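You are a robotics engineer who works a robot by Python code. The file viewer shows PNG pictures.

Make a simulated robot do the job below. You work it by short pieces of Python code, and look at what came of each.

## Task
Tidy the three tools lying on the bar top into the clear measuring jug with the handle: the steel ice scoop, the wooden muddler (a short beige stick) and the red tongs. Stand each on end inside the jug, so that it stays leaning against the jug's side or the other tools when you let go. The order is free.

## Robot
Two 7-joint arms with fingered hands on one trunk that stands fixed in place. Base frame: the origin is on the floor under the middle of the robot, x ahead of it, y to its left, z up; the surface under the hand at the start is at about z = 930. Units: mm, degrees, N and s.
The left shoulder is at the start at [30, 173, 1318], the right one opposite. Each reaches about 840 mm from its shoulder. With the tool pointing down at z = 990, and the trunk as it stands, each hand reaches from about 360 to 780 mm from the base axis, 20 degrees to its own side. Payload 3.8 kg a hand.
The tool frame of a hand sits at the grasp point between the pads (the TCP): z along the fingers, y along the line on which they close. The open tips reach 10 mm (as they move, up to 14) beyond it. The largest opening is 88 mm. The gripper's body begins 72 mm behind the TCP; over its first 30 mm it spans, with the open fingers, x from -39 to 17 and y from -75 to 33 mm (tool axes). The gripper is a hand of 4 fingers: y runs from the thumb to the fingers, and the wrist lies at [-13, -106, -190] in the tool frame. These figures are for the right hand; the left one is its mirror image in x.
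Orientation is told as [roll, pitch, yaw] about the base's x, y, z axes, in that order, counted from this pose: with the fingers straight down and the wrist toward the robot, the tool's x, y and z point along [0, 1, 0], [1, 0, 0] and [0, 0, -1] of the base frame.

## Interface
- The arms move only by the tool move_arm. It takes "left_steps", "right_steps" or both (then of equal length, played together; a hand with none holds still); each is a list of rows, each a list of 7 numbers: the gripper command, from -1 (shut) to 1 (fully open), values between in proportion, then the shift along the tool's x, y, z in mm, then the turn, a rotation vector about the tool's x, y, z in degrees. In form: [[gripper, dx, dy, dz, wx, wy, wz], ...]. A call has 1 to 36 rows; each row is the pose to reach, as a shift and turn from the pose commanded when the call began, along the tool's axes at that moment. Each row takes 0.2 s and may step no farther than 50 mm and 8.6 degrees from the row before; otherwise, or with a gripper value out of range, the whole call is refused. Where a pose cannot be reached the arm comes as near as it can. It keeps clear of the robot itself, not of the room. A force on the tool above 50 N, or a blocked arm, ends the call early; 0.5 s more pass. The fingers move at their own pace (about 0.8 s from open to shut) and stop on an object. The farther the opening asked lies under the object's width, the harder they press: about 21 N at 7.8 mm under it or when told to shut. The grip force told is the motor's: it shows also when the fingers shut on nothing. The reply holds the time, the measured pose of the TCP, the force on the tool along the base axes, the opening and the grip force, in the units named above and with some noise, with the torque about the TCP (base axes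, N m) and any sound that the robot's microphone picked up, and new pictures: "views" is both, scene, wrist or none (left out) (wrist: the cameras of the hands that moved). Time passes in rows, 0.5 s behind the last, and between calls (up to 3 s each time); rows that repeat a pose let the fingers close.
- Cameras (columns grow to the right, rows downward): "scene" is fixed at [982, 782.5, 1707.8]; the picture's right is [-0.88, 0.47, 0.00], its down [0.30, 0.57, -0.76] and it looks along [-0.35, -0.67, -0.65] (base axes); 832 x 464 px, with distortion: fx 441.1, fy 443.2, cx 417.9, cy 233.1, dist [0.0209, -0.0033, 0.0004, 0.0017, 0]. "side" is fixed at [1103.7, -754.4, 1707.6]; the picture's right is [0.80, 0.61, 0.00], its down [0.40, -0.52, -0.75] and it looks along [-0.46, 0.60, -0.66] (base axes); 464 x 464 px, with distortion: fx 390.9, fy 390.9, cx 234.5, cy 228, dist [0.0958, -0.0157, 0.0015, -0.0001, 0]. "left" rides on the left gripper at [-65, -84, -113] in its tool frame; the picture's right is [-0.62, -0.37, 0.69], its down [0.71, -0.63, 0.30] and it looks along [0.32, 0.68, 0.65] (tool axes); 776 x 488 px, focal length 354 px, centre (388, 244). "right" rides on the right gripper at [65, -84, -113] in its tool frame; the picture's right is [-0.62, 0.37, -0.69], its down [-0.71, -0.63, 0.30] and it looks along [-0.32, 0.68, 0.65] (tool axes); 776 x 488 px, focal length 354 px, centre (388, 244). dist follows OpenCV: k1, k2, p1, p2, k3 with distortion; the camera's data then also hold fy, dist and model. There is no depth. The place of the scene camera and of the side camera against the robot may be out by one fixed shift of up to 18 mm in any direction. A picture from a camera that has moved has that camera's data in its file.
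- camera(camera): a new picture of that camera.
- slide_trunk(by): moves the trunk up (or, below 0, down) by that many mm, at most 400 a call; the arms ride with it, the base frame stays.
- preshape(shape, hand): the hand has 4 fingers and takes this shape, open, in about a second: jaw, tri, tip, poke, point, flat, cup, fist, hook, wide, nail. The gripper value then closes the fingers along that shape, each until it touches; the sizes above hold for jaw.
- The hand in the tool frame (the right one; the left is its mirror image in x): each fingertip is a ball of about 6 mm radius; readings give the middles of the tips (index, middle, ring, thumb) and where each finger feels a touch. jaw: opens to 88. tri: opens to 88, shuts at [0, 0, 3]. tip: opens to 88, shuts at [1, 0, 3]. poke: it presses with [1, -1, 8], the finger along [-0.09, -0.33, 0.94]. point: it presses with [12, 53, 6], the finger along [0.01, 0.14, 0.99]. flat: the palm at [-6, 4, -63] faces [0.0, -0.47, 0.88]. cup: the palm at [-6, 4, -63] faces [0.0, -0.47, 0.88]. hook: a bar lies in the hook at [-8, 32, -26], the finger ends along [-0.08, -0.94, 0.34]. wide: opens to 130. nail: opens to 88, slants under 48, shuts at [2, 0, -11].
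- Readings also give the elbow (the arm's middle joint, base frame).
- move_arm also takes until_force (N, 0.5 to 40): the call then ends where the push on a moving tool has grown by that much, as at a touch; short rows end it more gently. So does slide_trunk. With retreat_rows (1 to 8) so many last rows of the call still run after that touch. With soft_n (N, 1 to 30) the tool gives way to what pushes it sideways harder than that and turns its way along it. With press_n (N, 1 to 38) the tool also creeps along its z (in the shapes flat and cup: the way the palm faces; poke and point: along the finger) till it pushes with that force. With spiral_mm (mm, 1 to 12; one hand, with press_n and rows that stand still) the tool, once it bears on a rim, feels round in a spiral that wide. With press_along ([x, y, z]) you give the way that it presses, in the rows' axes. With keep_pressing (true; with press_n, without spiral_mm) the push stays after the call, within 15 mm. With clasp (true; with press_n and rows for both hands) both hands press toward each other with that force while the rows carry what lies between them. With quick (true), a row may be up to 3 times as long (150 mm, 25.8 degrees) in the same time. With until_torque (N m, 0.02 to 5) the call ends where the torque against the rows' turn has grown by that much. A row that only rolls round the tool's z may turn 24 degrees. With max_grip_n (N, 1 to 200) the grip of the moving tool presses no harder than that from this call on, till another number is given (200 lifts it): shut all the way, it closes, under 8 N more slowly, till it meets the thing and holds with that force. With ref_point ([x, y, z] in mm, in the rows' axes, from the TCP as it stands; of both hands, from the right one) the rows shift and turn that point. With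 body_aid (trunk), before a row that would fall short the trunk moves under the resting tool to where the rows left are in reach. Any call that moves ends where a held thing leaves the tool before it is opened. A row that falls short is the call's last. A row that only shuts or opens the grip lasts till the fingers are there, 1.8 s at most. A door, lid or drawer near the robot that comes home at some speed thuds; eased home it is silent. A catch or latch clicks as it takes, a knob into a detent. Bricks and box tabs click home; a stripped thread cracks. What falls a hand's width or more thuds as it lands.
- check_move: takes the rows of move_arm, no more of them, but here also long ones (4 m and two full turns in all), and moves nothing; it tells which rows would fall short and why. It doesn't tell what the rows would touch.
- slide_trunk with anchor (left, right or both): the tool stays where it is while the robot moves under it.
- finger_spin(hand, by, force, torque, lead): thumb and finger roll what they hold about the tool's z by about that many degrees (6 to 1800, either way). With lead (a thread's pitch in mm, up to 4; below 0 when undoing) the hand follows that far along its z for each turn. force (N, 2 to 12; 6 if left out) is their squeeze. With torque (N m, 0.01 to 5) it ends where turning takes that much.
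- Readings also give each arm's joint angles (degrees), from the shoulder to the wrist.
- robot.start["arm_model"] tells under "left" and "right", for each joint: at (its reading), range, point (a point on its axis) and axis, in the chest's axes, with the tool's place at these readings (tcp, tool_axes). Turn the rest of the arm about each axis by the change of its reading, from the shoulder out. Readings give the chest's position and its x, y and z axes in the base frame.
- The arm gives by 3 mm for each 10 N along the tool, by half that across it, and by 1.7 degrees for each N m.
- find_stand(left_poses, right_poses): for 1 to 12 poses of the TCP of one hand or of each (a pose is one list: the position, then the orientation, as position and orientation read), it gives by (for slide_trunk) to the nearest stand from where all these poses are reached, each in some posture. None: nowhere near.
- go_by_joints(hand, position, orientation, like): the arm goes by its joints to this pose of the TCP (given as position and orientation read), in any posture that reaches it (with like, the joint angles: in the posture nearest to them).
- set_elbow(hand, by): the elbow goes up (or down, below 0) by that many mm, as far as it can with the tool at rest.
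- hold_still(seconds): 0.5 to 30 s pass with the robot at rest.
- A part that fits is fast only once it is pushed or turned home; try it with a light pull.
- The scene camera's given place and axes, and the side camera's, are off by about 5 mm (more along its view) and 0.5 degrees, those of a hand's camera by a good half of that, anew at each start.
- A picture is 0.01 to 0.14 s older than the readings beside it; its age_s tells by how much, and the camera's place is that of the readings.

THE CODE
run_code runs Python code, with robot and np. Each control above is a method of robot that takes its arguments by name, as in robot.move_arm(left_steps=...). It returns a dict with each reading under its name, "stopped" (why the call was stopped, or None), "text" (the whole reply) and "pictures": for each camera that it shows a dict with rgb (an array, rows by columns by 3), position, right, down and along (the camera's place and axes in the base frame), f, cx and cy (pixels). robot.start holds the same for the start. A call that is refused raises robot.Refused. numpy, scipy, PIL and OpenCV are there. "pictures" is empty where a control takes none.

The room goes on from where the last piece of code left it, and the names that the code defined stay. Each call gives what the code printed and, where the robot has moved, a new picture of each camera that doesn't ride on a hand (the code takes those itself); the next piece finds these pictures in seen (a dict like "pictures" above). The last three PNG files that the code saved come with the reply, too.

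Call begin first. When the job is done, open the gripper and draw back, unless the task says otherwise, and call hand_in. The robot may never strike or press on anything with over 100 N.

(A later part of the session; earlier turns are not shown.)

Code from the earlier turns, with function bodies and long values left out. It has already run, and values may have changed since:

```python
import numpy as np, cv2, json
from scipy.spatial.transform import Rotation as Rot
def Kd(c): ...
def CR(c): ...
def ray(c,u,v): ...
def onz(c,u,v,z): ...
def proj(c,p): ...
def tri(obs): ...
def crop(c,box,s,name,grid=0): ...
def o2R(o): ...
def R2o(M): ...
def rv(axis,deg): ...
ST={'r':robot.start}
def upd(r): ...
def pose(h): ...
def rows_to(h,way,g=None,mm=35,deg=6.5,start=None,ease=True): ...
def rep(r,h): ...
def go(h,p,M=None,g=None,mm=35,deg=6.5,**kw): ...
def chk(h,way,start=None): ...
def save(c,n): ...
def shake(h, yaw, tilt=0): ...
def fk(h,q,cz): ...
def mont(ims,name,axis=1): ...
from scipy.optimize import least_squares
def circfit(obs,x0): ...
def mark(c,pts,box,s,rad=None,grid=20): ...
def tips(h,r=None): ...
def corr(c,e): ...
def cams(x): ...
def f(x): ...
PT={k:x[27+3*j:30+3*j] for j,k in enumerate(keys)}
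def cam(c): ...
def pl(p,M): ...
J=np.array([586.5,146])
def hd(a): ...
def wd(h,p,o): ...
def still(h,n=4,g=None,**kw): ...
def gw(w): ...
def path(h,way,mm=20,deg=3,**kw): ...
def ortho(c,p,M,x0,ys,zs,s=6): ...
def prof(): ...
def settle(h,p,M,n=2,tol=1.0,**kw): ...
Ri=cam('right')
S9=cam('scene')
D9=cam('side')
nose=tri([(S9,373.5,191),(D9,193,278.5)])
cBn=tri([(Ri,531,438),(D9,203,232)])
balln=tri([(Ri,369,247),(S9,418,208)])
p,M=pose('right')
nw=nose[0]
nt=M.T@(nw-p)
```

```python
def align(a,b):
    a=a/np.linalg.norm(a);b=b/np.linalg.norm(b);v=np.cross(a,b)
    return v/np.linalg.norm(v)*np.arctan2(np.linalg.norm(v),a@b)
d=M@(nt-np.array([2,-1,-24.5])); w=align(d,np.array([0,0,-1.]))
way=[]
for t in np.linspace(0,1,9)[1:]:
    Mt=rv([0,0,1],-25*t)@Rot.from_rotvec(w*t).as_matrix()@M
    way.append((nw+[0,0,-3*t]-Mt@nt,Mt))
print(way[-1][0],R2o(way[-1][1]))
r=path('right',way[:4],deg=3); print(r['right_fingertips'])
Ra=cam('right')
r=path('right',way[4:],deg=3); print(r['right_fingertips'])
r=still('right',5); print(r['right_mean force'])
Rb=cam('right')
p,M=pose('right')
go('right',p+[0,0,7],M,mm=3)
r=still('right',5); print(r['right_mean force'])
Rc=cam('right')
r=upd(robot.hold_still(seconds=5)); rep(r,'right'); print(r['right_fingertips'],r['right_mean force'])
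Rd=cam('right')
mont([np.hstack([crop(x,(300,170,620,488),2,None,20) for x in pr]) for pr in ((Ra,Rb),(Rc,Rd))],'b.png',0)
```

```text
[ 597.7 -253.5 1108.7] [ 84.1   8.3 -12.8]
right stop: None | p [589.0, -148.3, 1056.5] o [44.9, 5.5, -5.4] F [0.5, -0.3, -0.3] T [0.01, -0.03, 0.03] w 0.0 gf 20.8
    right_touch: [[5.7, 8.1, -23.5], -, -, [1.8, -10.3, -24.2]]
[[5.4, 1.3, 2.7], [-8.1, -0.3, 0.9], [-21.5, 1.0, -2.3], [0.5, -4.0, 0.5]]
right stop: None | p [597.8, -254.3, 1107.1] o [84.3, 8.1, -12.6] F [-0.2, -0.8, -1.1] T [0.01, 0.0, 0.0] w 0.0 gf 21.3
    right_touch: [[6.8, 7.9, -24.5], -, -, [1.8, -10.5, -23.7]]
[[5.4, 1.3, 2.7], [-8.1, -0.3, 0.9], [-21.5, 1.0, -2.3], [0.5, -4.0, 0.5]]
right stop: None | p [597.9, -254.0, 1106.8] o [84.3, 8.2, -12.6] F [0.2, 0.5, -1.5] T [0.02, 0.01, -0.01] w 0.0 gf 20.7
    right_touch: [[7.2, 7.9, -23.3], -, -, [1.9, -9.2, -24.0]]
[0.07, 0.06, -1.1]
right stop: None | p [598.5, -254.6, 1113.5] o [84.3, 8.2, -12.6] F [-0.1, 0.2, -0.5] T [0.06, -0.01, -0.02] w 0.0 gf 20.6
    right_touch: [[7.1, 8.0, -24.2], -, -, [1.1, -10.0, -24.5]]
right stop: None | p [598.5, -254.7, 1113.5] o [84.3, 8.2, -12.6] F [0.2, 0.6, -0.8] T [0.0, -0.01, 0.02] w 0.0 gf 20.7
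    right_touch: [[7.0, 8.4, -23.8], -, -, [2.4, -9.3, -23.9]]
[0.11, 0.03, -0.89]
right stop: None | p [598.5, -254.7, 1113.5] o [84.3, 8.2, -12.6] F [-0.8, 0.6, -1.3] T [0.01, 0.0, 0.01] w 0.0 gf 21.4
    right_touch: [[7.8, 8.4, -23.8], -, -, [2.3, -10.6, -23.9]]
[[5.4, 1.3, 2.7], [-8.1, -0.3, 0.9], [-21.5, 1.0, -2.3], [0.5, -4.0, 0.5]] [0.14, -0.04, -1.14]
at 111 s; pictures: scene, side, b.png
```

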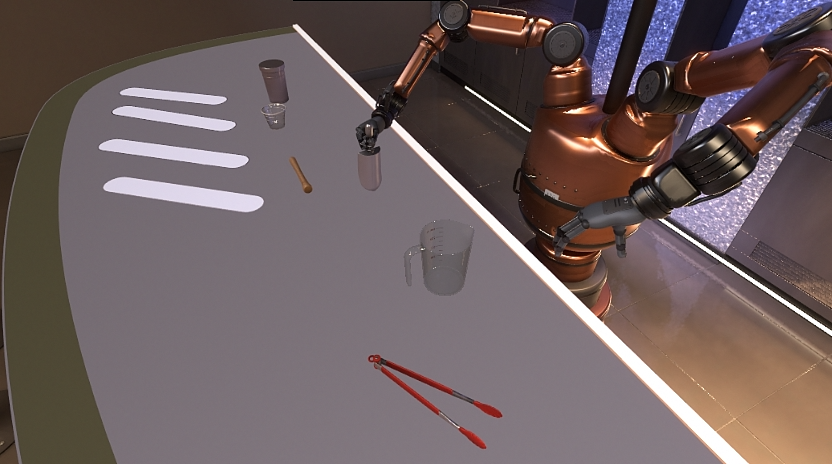

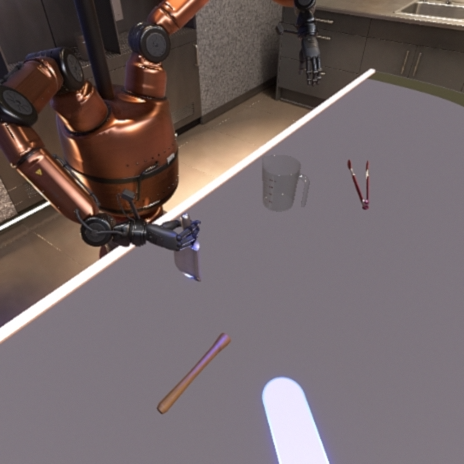

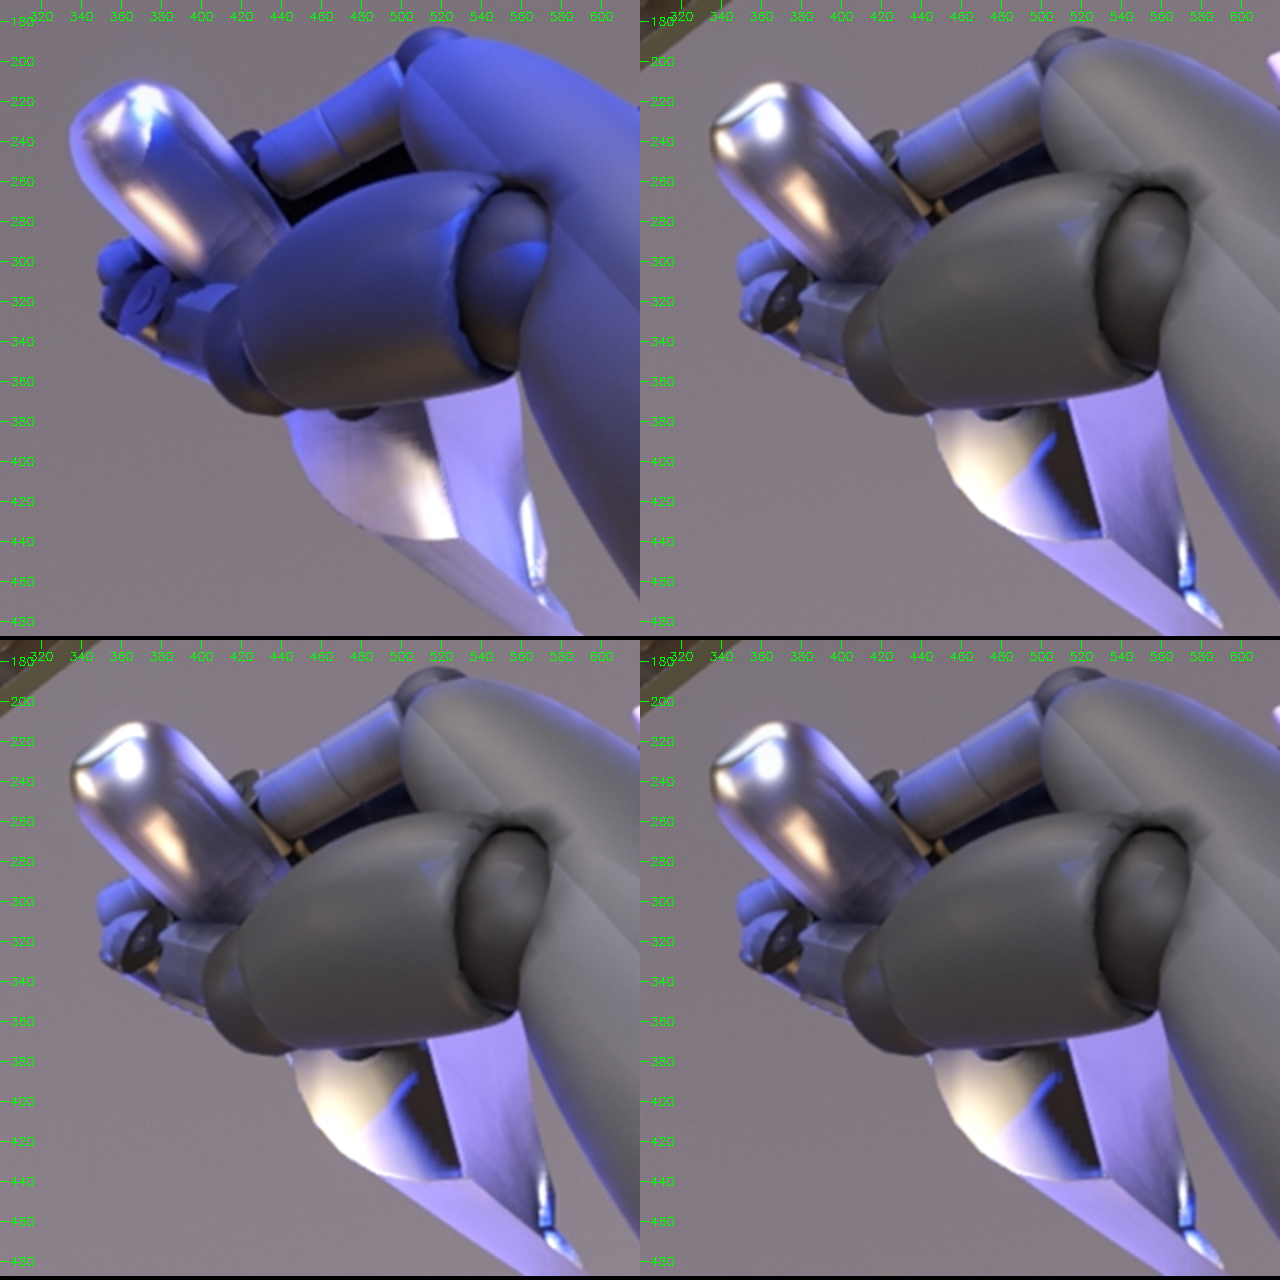

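```python
# scoop frame from first measurement: origin nose, a toward handle, n toward convex side, s side
s_=PT['cA']-PT['cB']; s_/=np.linalg.norm(s_)
a_=(PT['cA']+PT['cB'])/2-PT['stip']; a_[2]=0; a_-=s_*(a_@s_); a_/=np.linalg.norm(a_)
n_=np.cross(s_,a_); n_*=-np.sign(n_[2])
Fs=np.array([n_,np.cross(a_,n_),a_]).T
SM={k:Fs.T@(PT[k]-PT['stip']) for k in ['cA','cB','ball','stip']}; print(SM)
S10=cam('scene');D10=cam('side')
p,M=pose('right')
# observations (at time of Ri) expressed via that hand pose
pi=np.array([550.2,-105.8,950.7]);Mi=o2R([6.7,-0.1,5.6])
ob=[(Ri,'cB',531,438,1.5),(Ri,'ball',369,247,3),(D9,'cB',203,232,.6),(D9,'cA',226,242,.6),(D9,'stip',193,278.5,1),(S9,'stip',373.5,191,1.2),(S9,'ball',418,208,.8)]
def fs(x):
    Rm=Rot.from_rotvec(x[3:]).as_matrix()
    return np.concatenate([(proj(c,pi+Mi@(x[:3]+Rm@SM[k]))[0]-[u,v])/s for c,k,u,v,s in ob])
R_init=np.array([[0,0,1],[0,-1,0],[1,0,0.]]).T
so=least_squares(fs,list(nt)+list(Rot.from_matrix(R_init).as_rotvec())); print(so.fun)
sn=so.x[:3]; sR=Rot.from_rotvec(so.x[3:]).as_matrix(); print(sn,np.round(sR,2).tolist())
pts=[p+M@(sn+sR@SM[k]) for k in SM]
print(pts)
mont([mark(S10,pts,(340,115,410,205),8,None,10),mark(D10,pts,(155,205,225,295),8,None,10)],'b.png')
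def scoop_pose(nose,u,lean):
    Rw=rv([0,0,1],u)@rv([0,1,0],lean)
    Mt=Rw@sR.T
    return np.array(nose)-Mt@sn,Mt
HP=np.array([[-28,1,-2],[-35,30,-30],[-39,22,-62],[-39,0,-75],[-39,-30,-100],[-48,-60,-125],[-58,-106,-190],[-30,45,0],[-35,48,-30]])
for u in (90,100):
    pf,Mf=scoop_pose([J[0]+21*hd(u)[0],J[1]+21*hd(u)[1],935],u,11)
    print(u,pf,R2o(Mf))
    hp=pf+HP@Mf.T; print(np.c_[np.linalg.norm(hp[:,:2]-J,axis=1),hp[:,2]].T)
    print([pf+Mf@(sn+sR@SM[k])-[J[0],J[1],935] for k in SM])
```

```text
{'cA': array([-28.3, -37.2, 130.7]), 'cB': array([-28.3,  32.3, 130.7]), 'ball': array([-23.3,  -1.2, 209.5]), 'stip': array([0., 0., 0.])}
[ 0.3  0.7 -0.4 -0.7  1.2  0.8  0.5  0.3  0.5  0.2  0.5 -0.5  0.2  0.1]
[-174.5   24.7   -6.9] [[-0.04, -0.18, 0.98], [-0.27, -0.94, -0.19], [0.96, -0.27, -0.01]]
[array([ 628.9, -291.8, 1072.2]), array([ 559.6, -296.9, 1071. ]), array([ 590.8, -282.2, 1149.6]), array([ 593. , -278.3,  938.8])]
90 [ 596.8  207.3 1106.4] [ 78.5   7.5 -17.6]
[[  55.1   30.5   12.    23.    60.3  100.2  179.1   64.1   43.2]
 [1079.5 1074.4 1077.9 1083.3 1092.1 1092.2 1101.3 1071.4 1072.1]]
[array([ 37.2,  18.1, 133.7]), array([-32.3,  18.1, 133.7]), array([  1.2,  38.1, 210.1]), array([ 0., 21.,  0.])]
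100 [ 586.   208.1 1106.4] [78.5  7.5 -7.6]
[[  55.1   30.5   12.    23.    60.3  100.2  179.1   64.1   43.2]
 [1079.5 1074.4 1077.9 1083.3 1092.1 1092.2 1101.3 1071.4 1072.1]]
[array([ 33.5,  24.3, 133.7]), array([-35. ,  12.2, 133.7]), array([ -5.4,  37.7, 210.1]), array([-3.6, 20.7,  0. ])]
at 111 s; pictures: b.png
```

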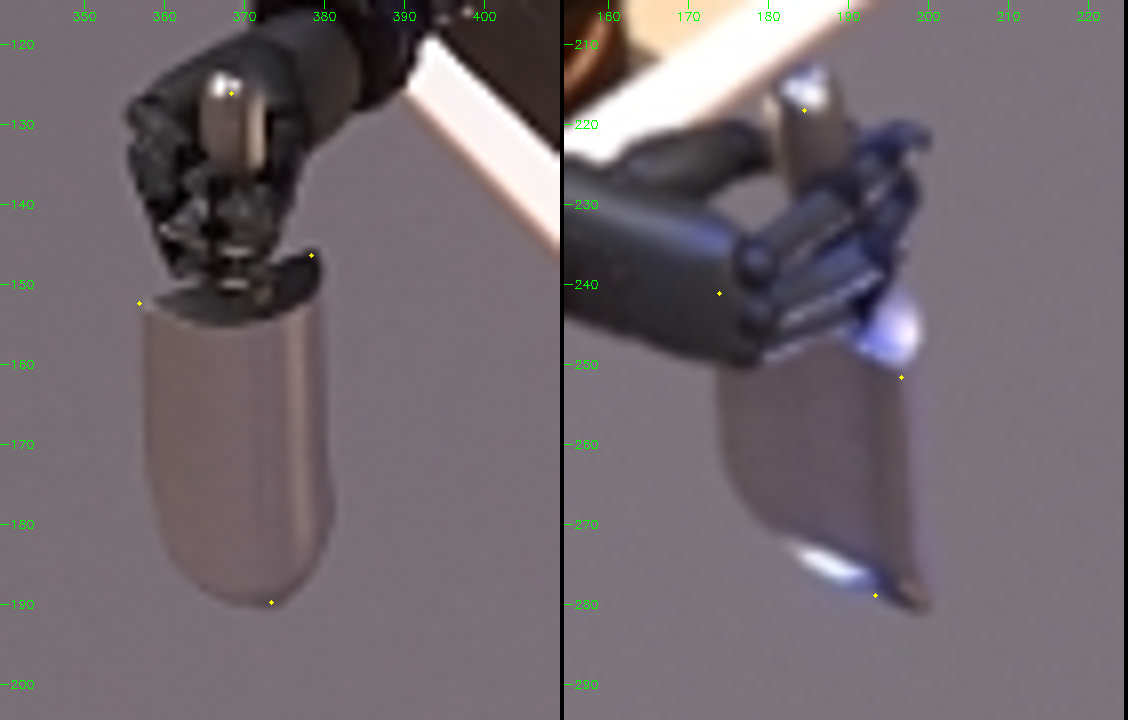

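```python
U=90
def sp(u,h,lean): return scoop_pose([J[0],J[1]+u,935+h],U,lean)
go('left',[490,390,1125],[0,0,-62])
p,M=pose('right')
w0=(p+[0,0,60],M); 
a,b=sp(18,175,5)
w1=(np.array([p[0],p[1]+90,a[2]]),b); w2=(a,b)
chk('right',[w0,w1,w2,sp(18,60,9),sp(18,10,13)])
r=path('right',[w0,w1],mm=15,deg=3)
if not r['stopped']: r=path('right',[w2],mm=18,deg=3)
def look_scoop(extra=None):
    p,M=pose('right'); pts=[p+M@(sn+sR@SM[k]) for k in SM]
    ring=[[J[0]+r_*np.cos(t),J[1]+r_*np.sin(t),z] for r_,z in ((58,1077),(46,936)) for t in np.linspace(0,6.283,13)]
    Sx,Dx,Lx,Rx=cam('scene'),cam('side'),cam('left'),cam('right')
    mont([mark(Sx,pts+ring,(390,130,500,305),5),mark(Dx,pts+ring,(230,70,330,220),6)],'a.png')
    mont([mark(Lx,pts+ring,(150,0,600,300),2),mark(Rx,ring,(300,170,700,488),2)],'b.png')
    print(ST['r']['right_elbow'],ST['r']['right_joint angles'])
    return Sx,Dx,Lx,Rx
_=look_scoop()
```

```text
left stop: None | p [490.0, 392.8, 1125.8] o [-0.1, -0.1, -61.9] F [-0.1, -1.1, 0.3] T [-0.01, 0.01, 0.02] w 87.6 gf 0.0
    right_touch: [[6.8, 8.0, -24.7], -, -, [2.6, -9.4, -24.0]]
11 every row is in reach
right fingertips at the last pose, as now bent (base frame): [[599.0, 215.0, 1120.0], [594.0, 211.0, 1109.0], [592.0, 205.0, 1096.0], [593.0, 213.0, 1117.0]]
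right stop: None | p [598.6, -165.0, 1285.1] o [84.6, 9.1, -16.6] F [0.2, -0.4, -1.2] T [0.0, -0.02, 0.03] w 0.0 gf 21.2
    right_touch: [[6.5, 7.9, -24.0], -, -, [1.8, -10.2, -24.5]]
right stop: None | p [597.2, 190.1, 1285.5] o [84.4, 9.3, -16.9] F [0.2, -0.1, -1.1] T [0.02, 0.0, 0.01] w 0.0 gf 20.6
    right_touch: [[6.9, 7.8, -25.5], -, -, [2.3, -9.4, -24.6]]
[312.4, -174.6, 1476.2] [-8.0, 56.6, 24.0, 97.4, -3.1, -37.9, 57.2]
at 120 s; pictures: scene, side, a.png, b.png
```

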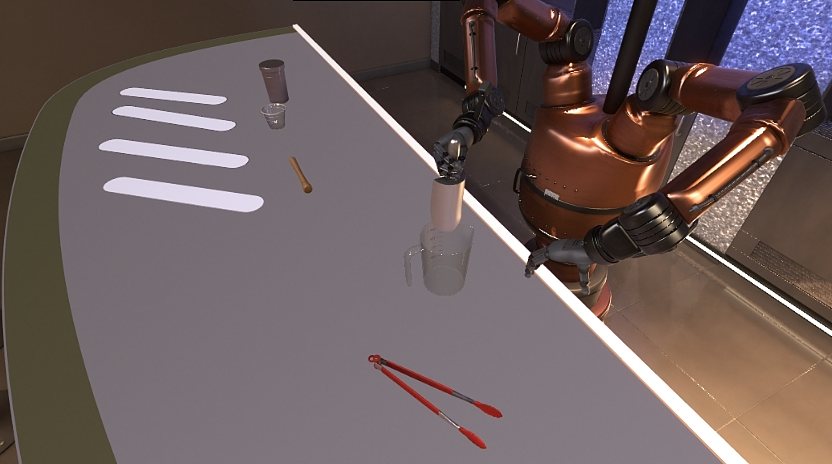

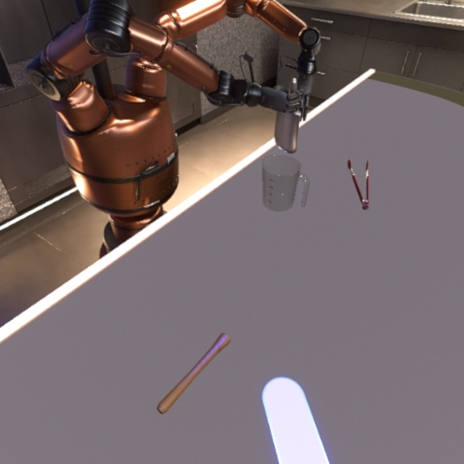

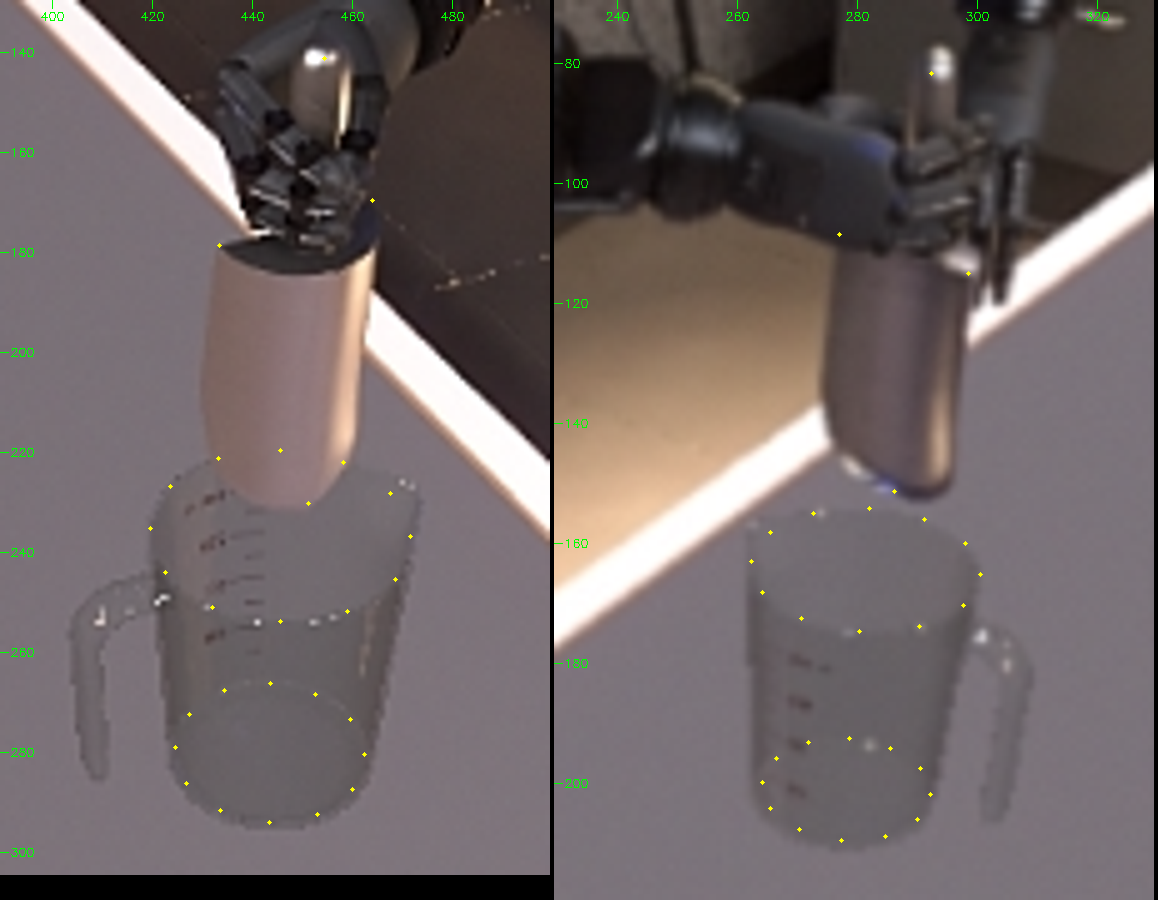

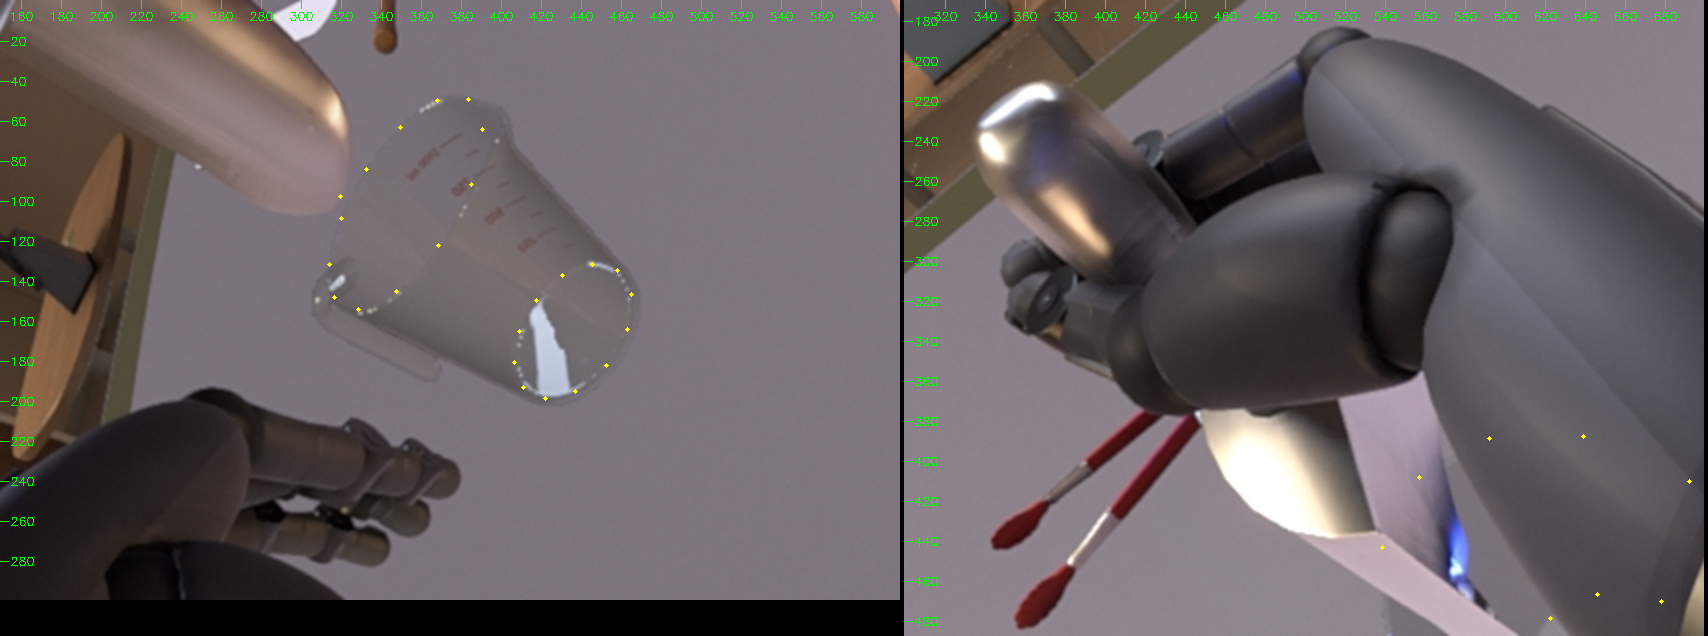

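```python
def spx(u,h,lean,dx=-2):
    a,b=sp(u,h,lean); return a+[dx,0,0],b
r=path('right',[spx(17,100,7),spx(17,55,9.5)],mm=5,deg=1.5,until_force=2)
if not r['stopped']: r=path('right',[spx(17,24,12)],mm=4,deg=1,until_force=2)
r=still('right',4); print(r['right_mean force'])
_=look_scoop()
```

```text
right stop: None | p [595.2, 195.9, 1161.0] o [79.7, 8.1, -17.6] F [0.0, -0.6, -0.2] T [0.04, 0.0, 0.03] w 0.0 gf 20.8
    right_touch: [[6.1, 7.5, -26.0], -, -, [1.9, -11.3, -24.8]]
right stop: None | p [594.2, 206.2, 1129.7] o [77.7, 6.9, -17.8] F [0.5, 0.5, -2.2] T [0.07, 0.0, -0.01] w 0.0 gf 20.6
    right_touch: [[5.8, 9.2, -24.9], -, -, [1.2, -10.8, -25.5]]
right stop: None | p [594.4, 205.8, 1130.0] o [77.7, 6.9, -17.8] F [-0.4, -0.5, -2.1] T [0.04, 0.02, 0.03] w 0.0 gf 21.5
    right_touch: [[5.2, 8.1, -25.6], -, -, [1.4, -10.6, -24.8]]
[-0.31, 0.12, -0.84]
[344.0, -132.5, 1382.3] [-9.2, 75.0, 17.7, 89.4, -9.0, -45.5, 54.3]
at 129 s; pictures: scene, side, a.png, b.png
```

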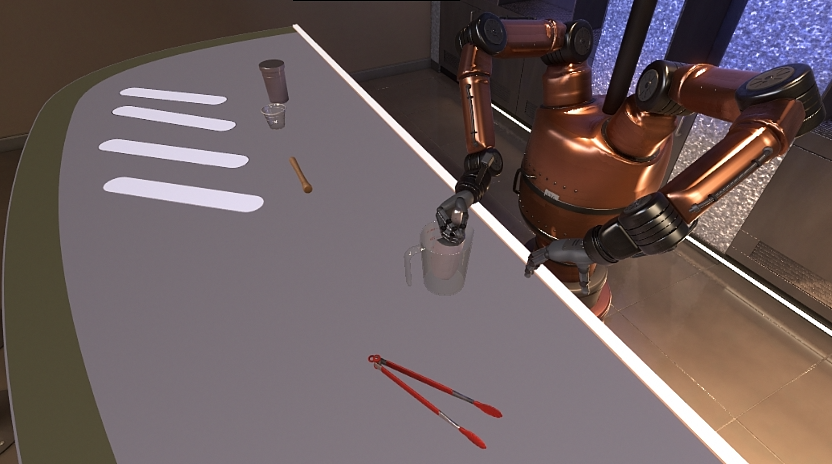

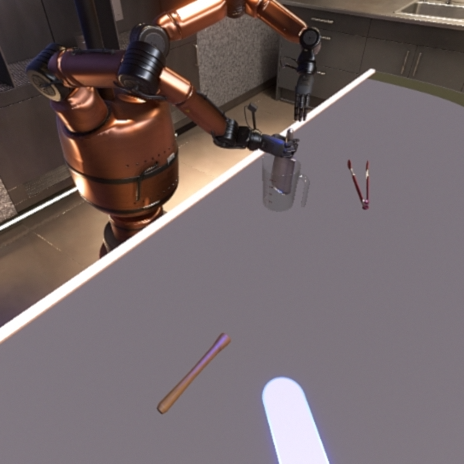

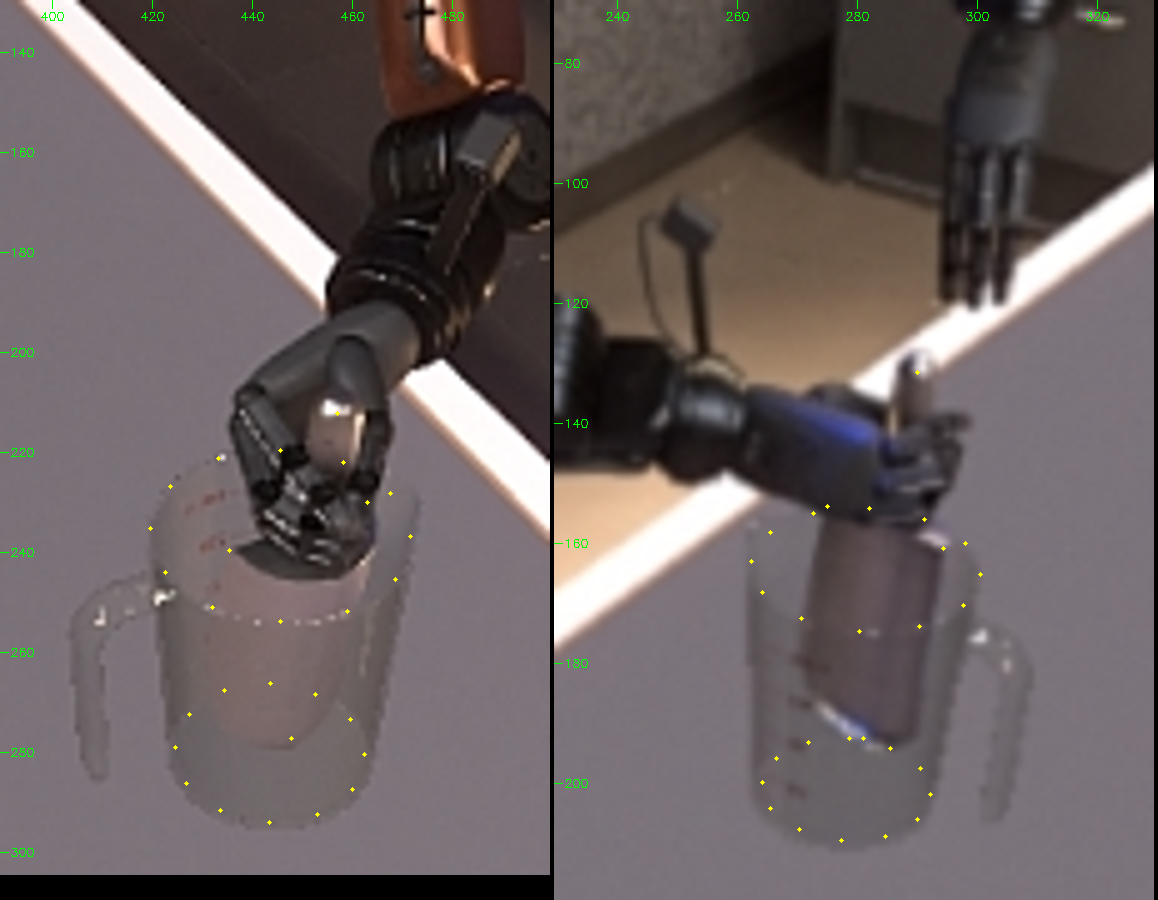

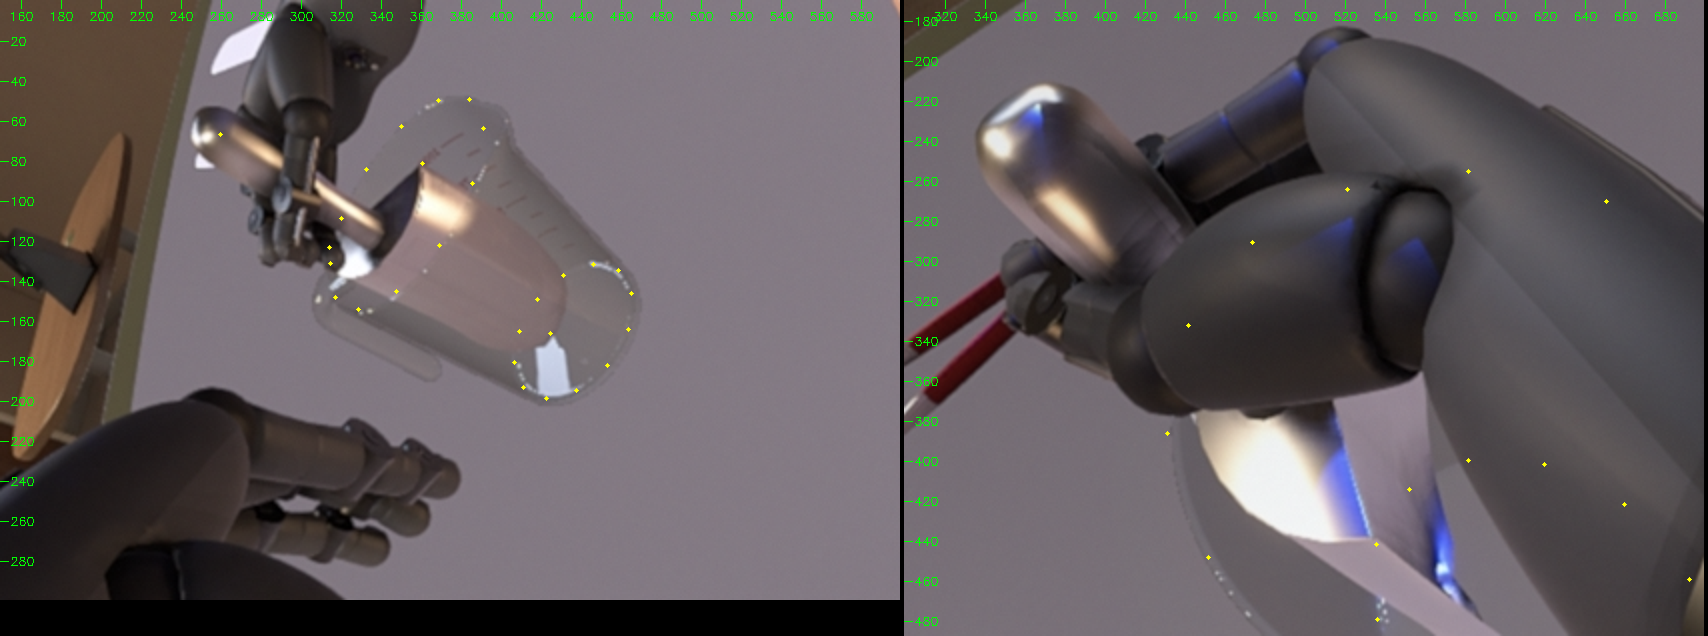

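```python
r=path('right',[spx(17,8,13)],mm=2,deg=.5,until_force=1.5)
r=still('right',6); print(r['right_mean force'])
if r['right_mean force'][2]<-0.6:
    r=path('right',[spx(17,2,13)],mm=1,deg=.5,until_force=1.2)
    r=still('right',6); print(r['right_mean force'])
Sx,Dx,Lx,Rx=look_scoop()
mont([crop(Lx,(240,40,480,220),5,None,20)],'c.png')
print(tips('right'))
```

```text
right stop: None | p [593.6, 210.0, 1113.6] o [76.7, 7.1, -17.9] F [-0.1, 0.1, -1.7] T [0.03, -0.03, 0.0] w 0.0 gf 20.9
    right_touch: [[5.7, 7.7, -24.9], -, -, [1.5, -11.2, -24.5]]
right stop: None | p [595.2, 210.7, 1112.4] o [76.7, 7.1, -17.9] F [0.7, 0.2, -1.4] T [0.03, 0.0, -0.01] w 0.0 gf 21.2
    right_touch: [[5.8, 7.9, -25.5], -, -, [1.3, -10.8, -24.7]]
[0.04, 0.16, -0.91]
right stop: None | p [595.0, 208.0, 1106.8] o [76.6, 6.7, -17.9] F [-0.1, 0.9, -0.2] T [-0.01, 0.01, 0.0] w 0.0 gf 20.9
    right_touch: [[5.7, 8.2, -24.4], -, -, [2.0, -10.5, -25.8]]
right stop: None | p [594.8, 208.2, 1106.9] o [76.6, 6.7, -17.9] F [-0.8, -0.3, -1.7] T [0.03, -0.03, -0.01] w 0.0 gf 20.7
    right_touch: [[6.1, 8.9, -25.4], -, -, [1.7, -10.1, -25.2]]
[-0.06, -0.07, -0.99]
[346.4, -126.8, 1369.7] [-9.1, 78.0, 17.0, 87.2, -9.8, -45.8, 54.0]
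[[ 597.7  211.3 1111.3]
 [ 591.7  208.9 1099.7]
 [ 591.3  201.8 1086.5]
 [ 591.5  211.8 1106.6]]
at 136 s; pictures: scene, side, a.png, b.png, c.png
```

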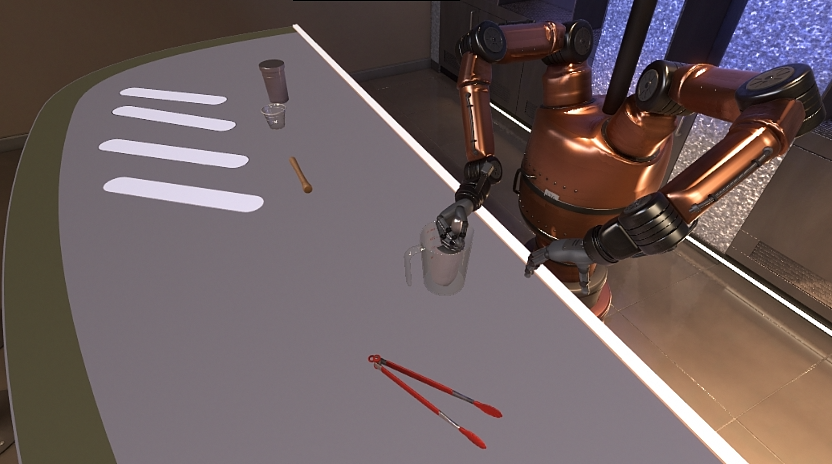

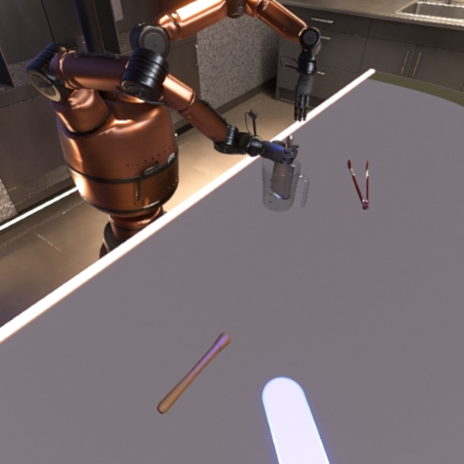

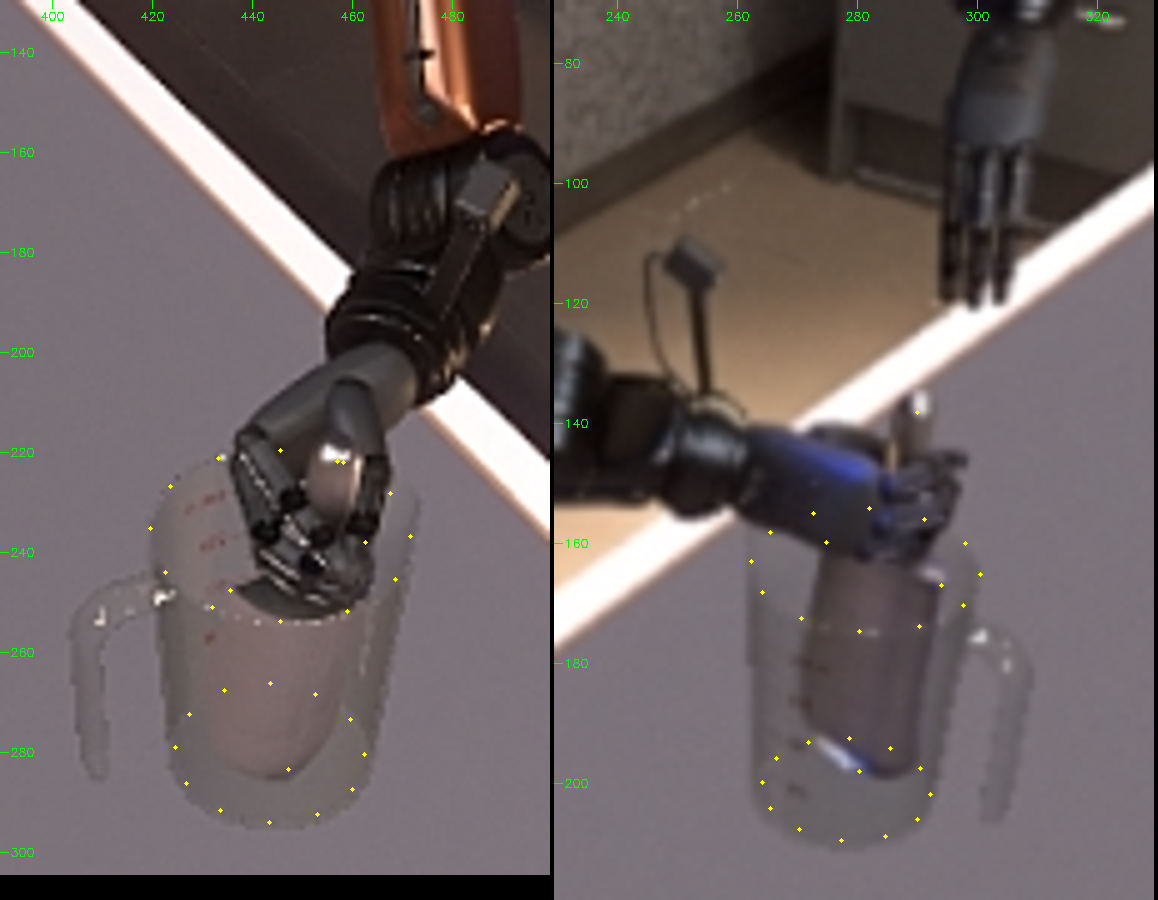

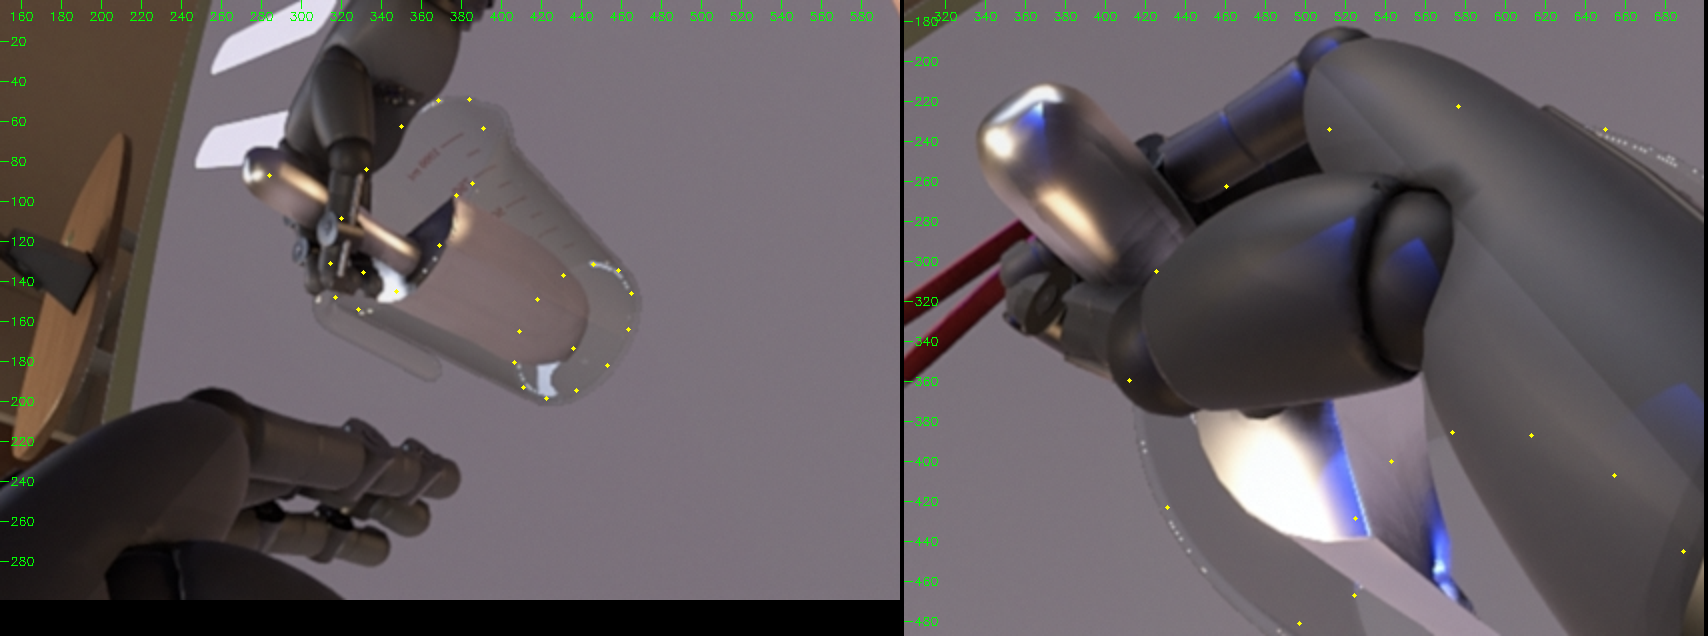

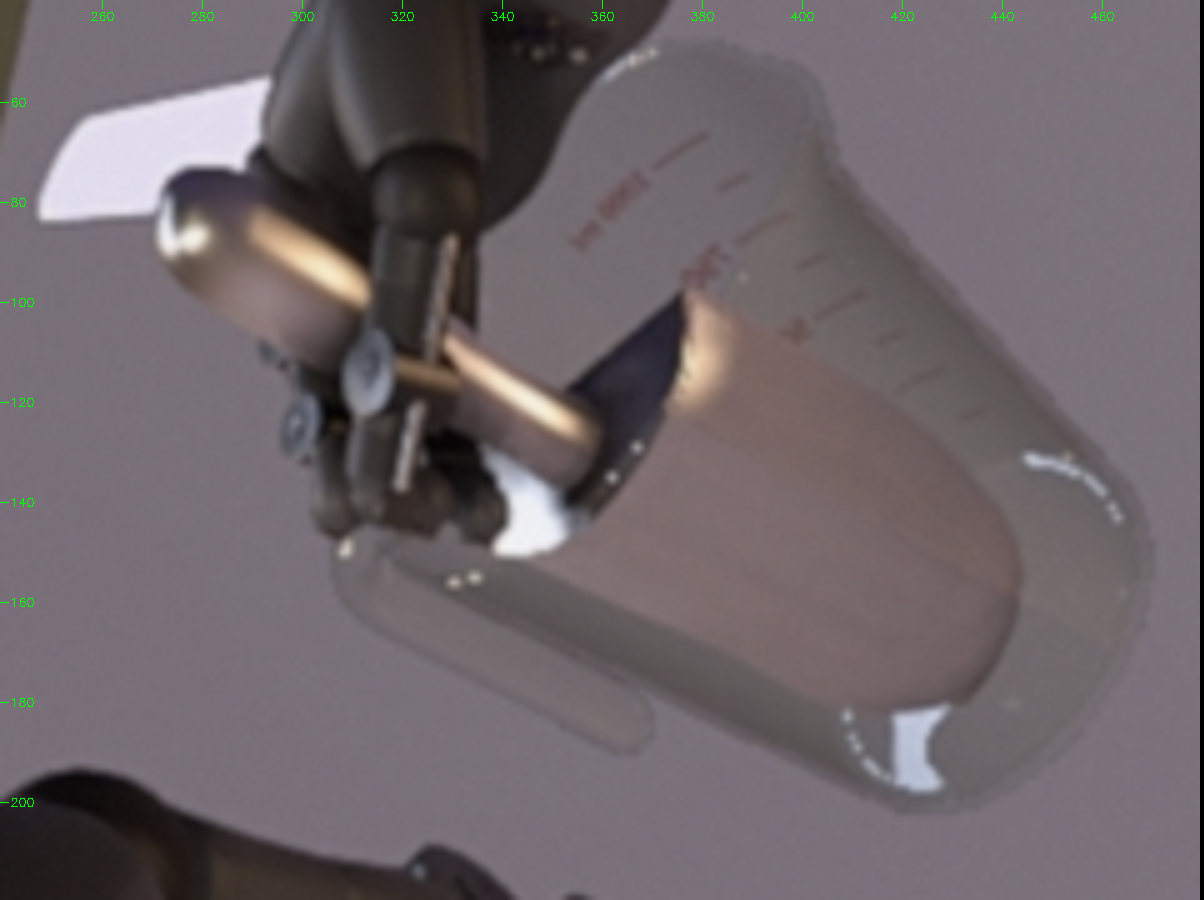

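```python
r=still('right',3,g=gw(4))
r=still('right',3,g=gw(10))
r=still('right',5); print(r['right_mean force'])
p,M=pose('right'); up=np.array([0,np.sin(np.radians(12)),np.cos(np.radians(12))])
go('right',p+up*14,M,mm=3)
r=still('right',3,g=gw(22))
r=still('right',3,g=gw(36))
r=still('right',5); print(r['right_mean force'])
Sx,Dx,Lx,Rx=look_scoop()
```

```text
right stop: None | p [594.8, 208.1, 1107.1] o [76.5, 6.7, -17.9] F [0.2, 1.1, 0.5] T [0.01, 0.0, -0.01] w 2.6 gf 0.1
right stop: None | p [594.8, 208.1, 1107.1] o [76.5, 6.7, -17.9] F [0.3, 0.1, -0.3] T [-0.01, -0.01, 0.01] w 9.1 gf 0.1
right stop: None | p [594.8, 208.1, 1107.1] o [76.5, 6.7, -17.9] F [-0.8, -0.4, 1.0] T [-0.02, 0.06, -0.03] w 9.1 gf 0.1
[0.2, -0.08, -0.12]
right stop: None | p [593.6, 210.8, 1120.3] o [76.5, 6.7, -17.9] F [0.5, -0.1, -0.5] T [-0.02, -0.03, -0.03] w 9.1 gf 0.1
right stop: None | p [593.9, 211.0, 1120.7] o [76.5, 6.7, -17.9] F [0.0, -0.4, 0.0] T [-0.03, 0.04, 0.02] w 20.8 gf 0.1
right stop: None | p [593.9, 210.9, 1120.6] o [76.5, 6.7, -17.9] F [0.4, 0.6, 1.0] T [0.01, 0.0, 0.03] w 34.7 gf 0.1
right stop: None | p [593.9, 210.9, 1120.6] o [76.5, 6.7, -17.9] F [0.4, 1.4, 0.0] T [-0.01, 0.01, -0.01] w 34.7 gf 0.0
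[-0.08, -0.03, -0.05]
[344.6, -126.0, 1374.5] [-9.9, 76.3, 17.3, 88.1, -8.2, -45.1, 53.3]
at 144 s; pictures: scene, side, a.png, b.png
```

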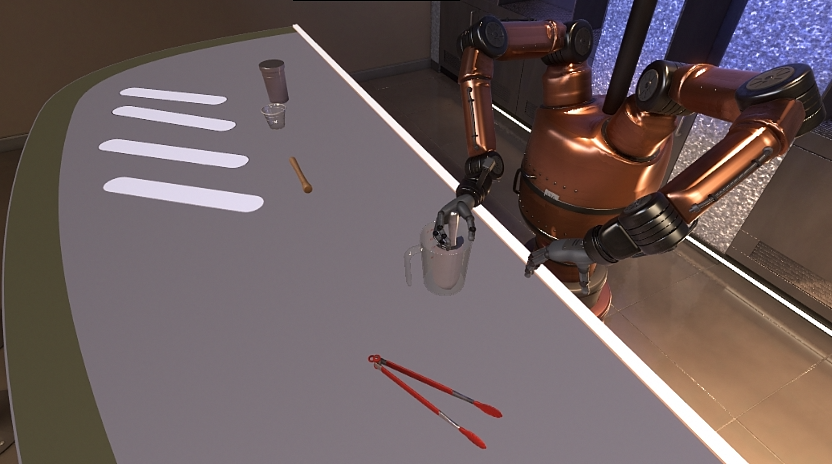

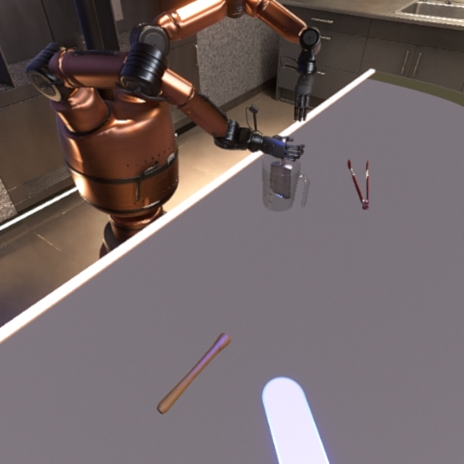

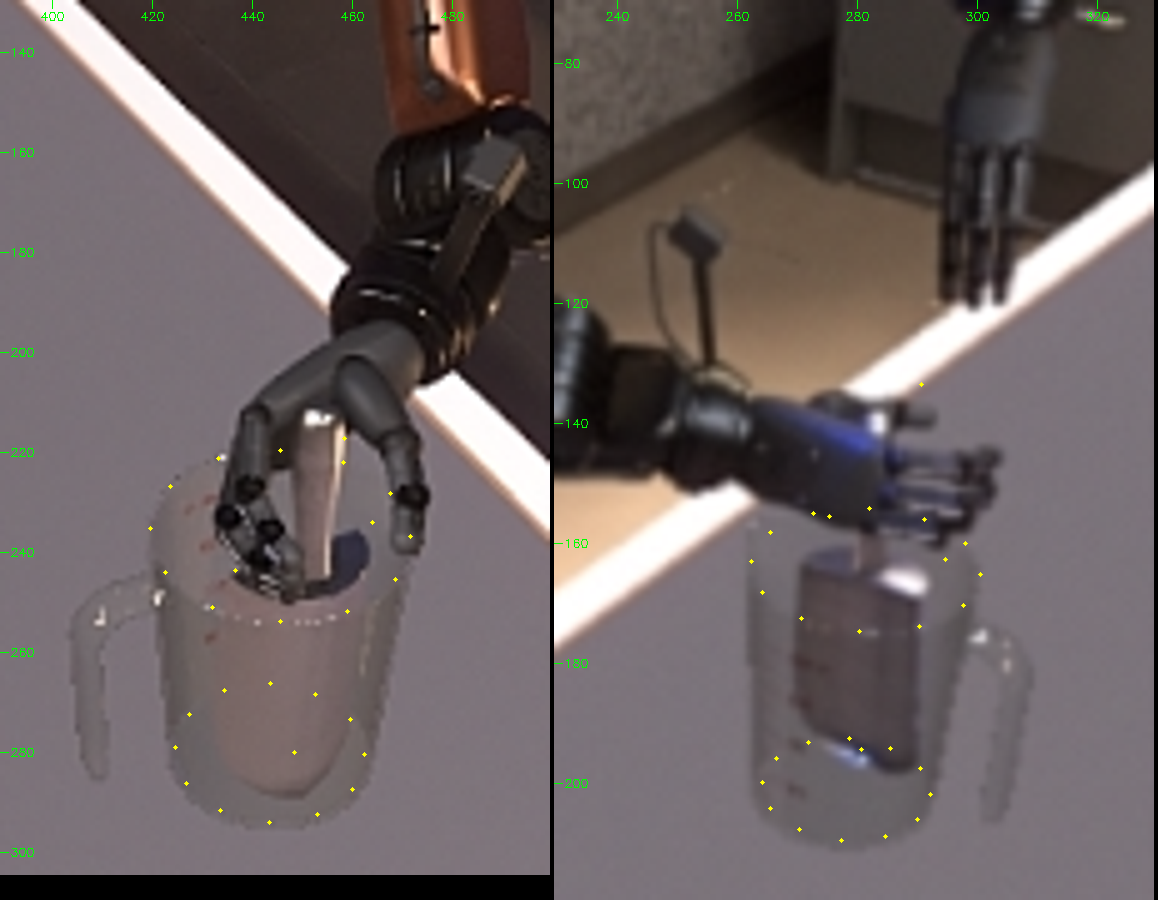

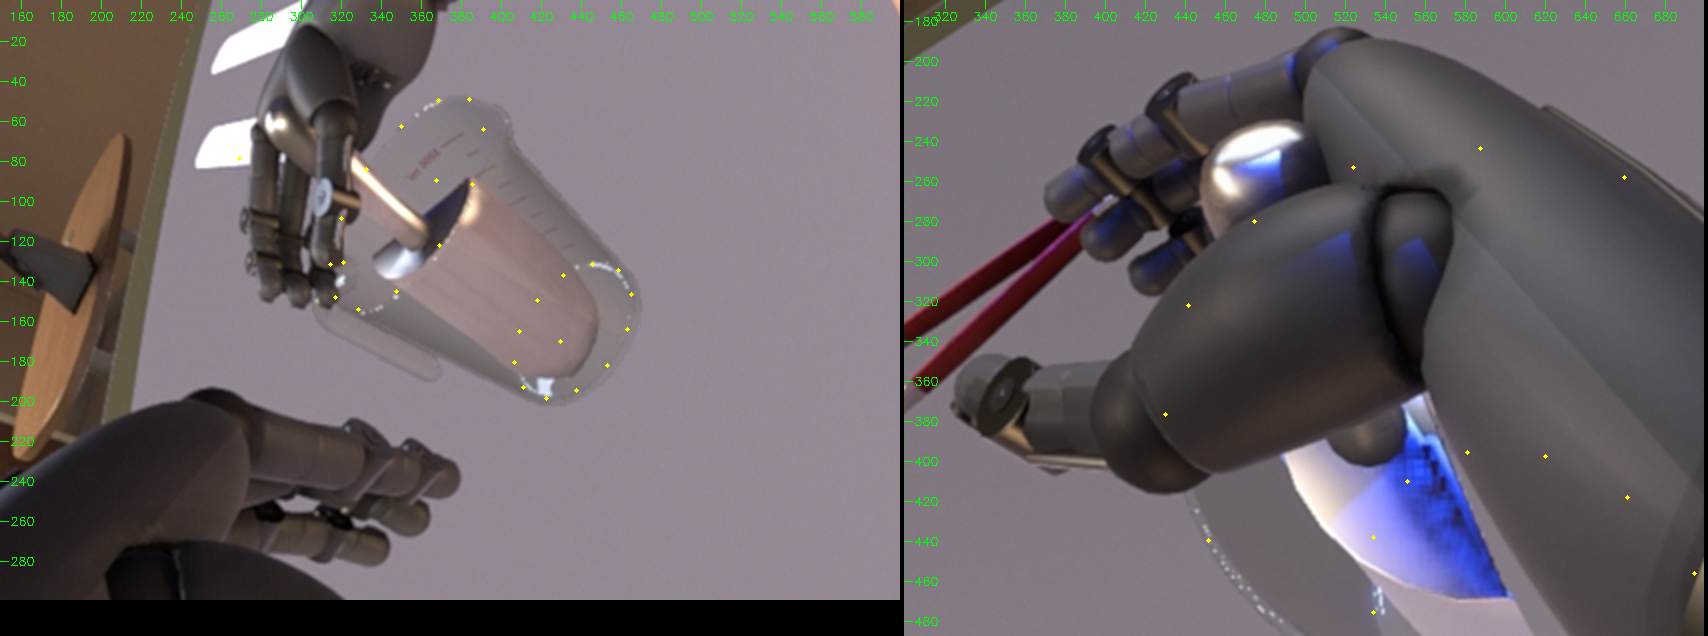

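```python
mont([crop(Lx,(260,40,480,220),4,None,20),crop(Rx,(420,200,660,488),3,None,20)],'a.png')
mont([crop(Sx,(415,200,485,300),9,None,10),crop(Dx,(255,125,315,215),10,None,10)],'b.png')
```

```text
at 144 s; pictures: a.png, b.png
```

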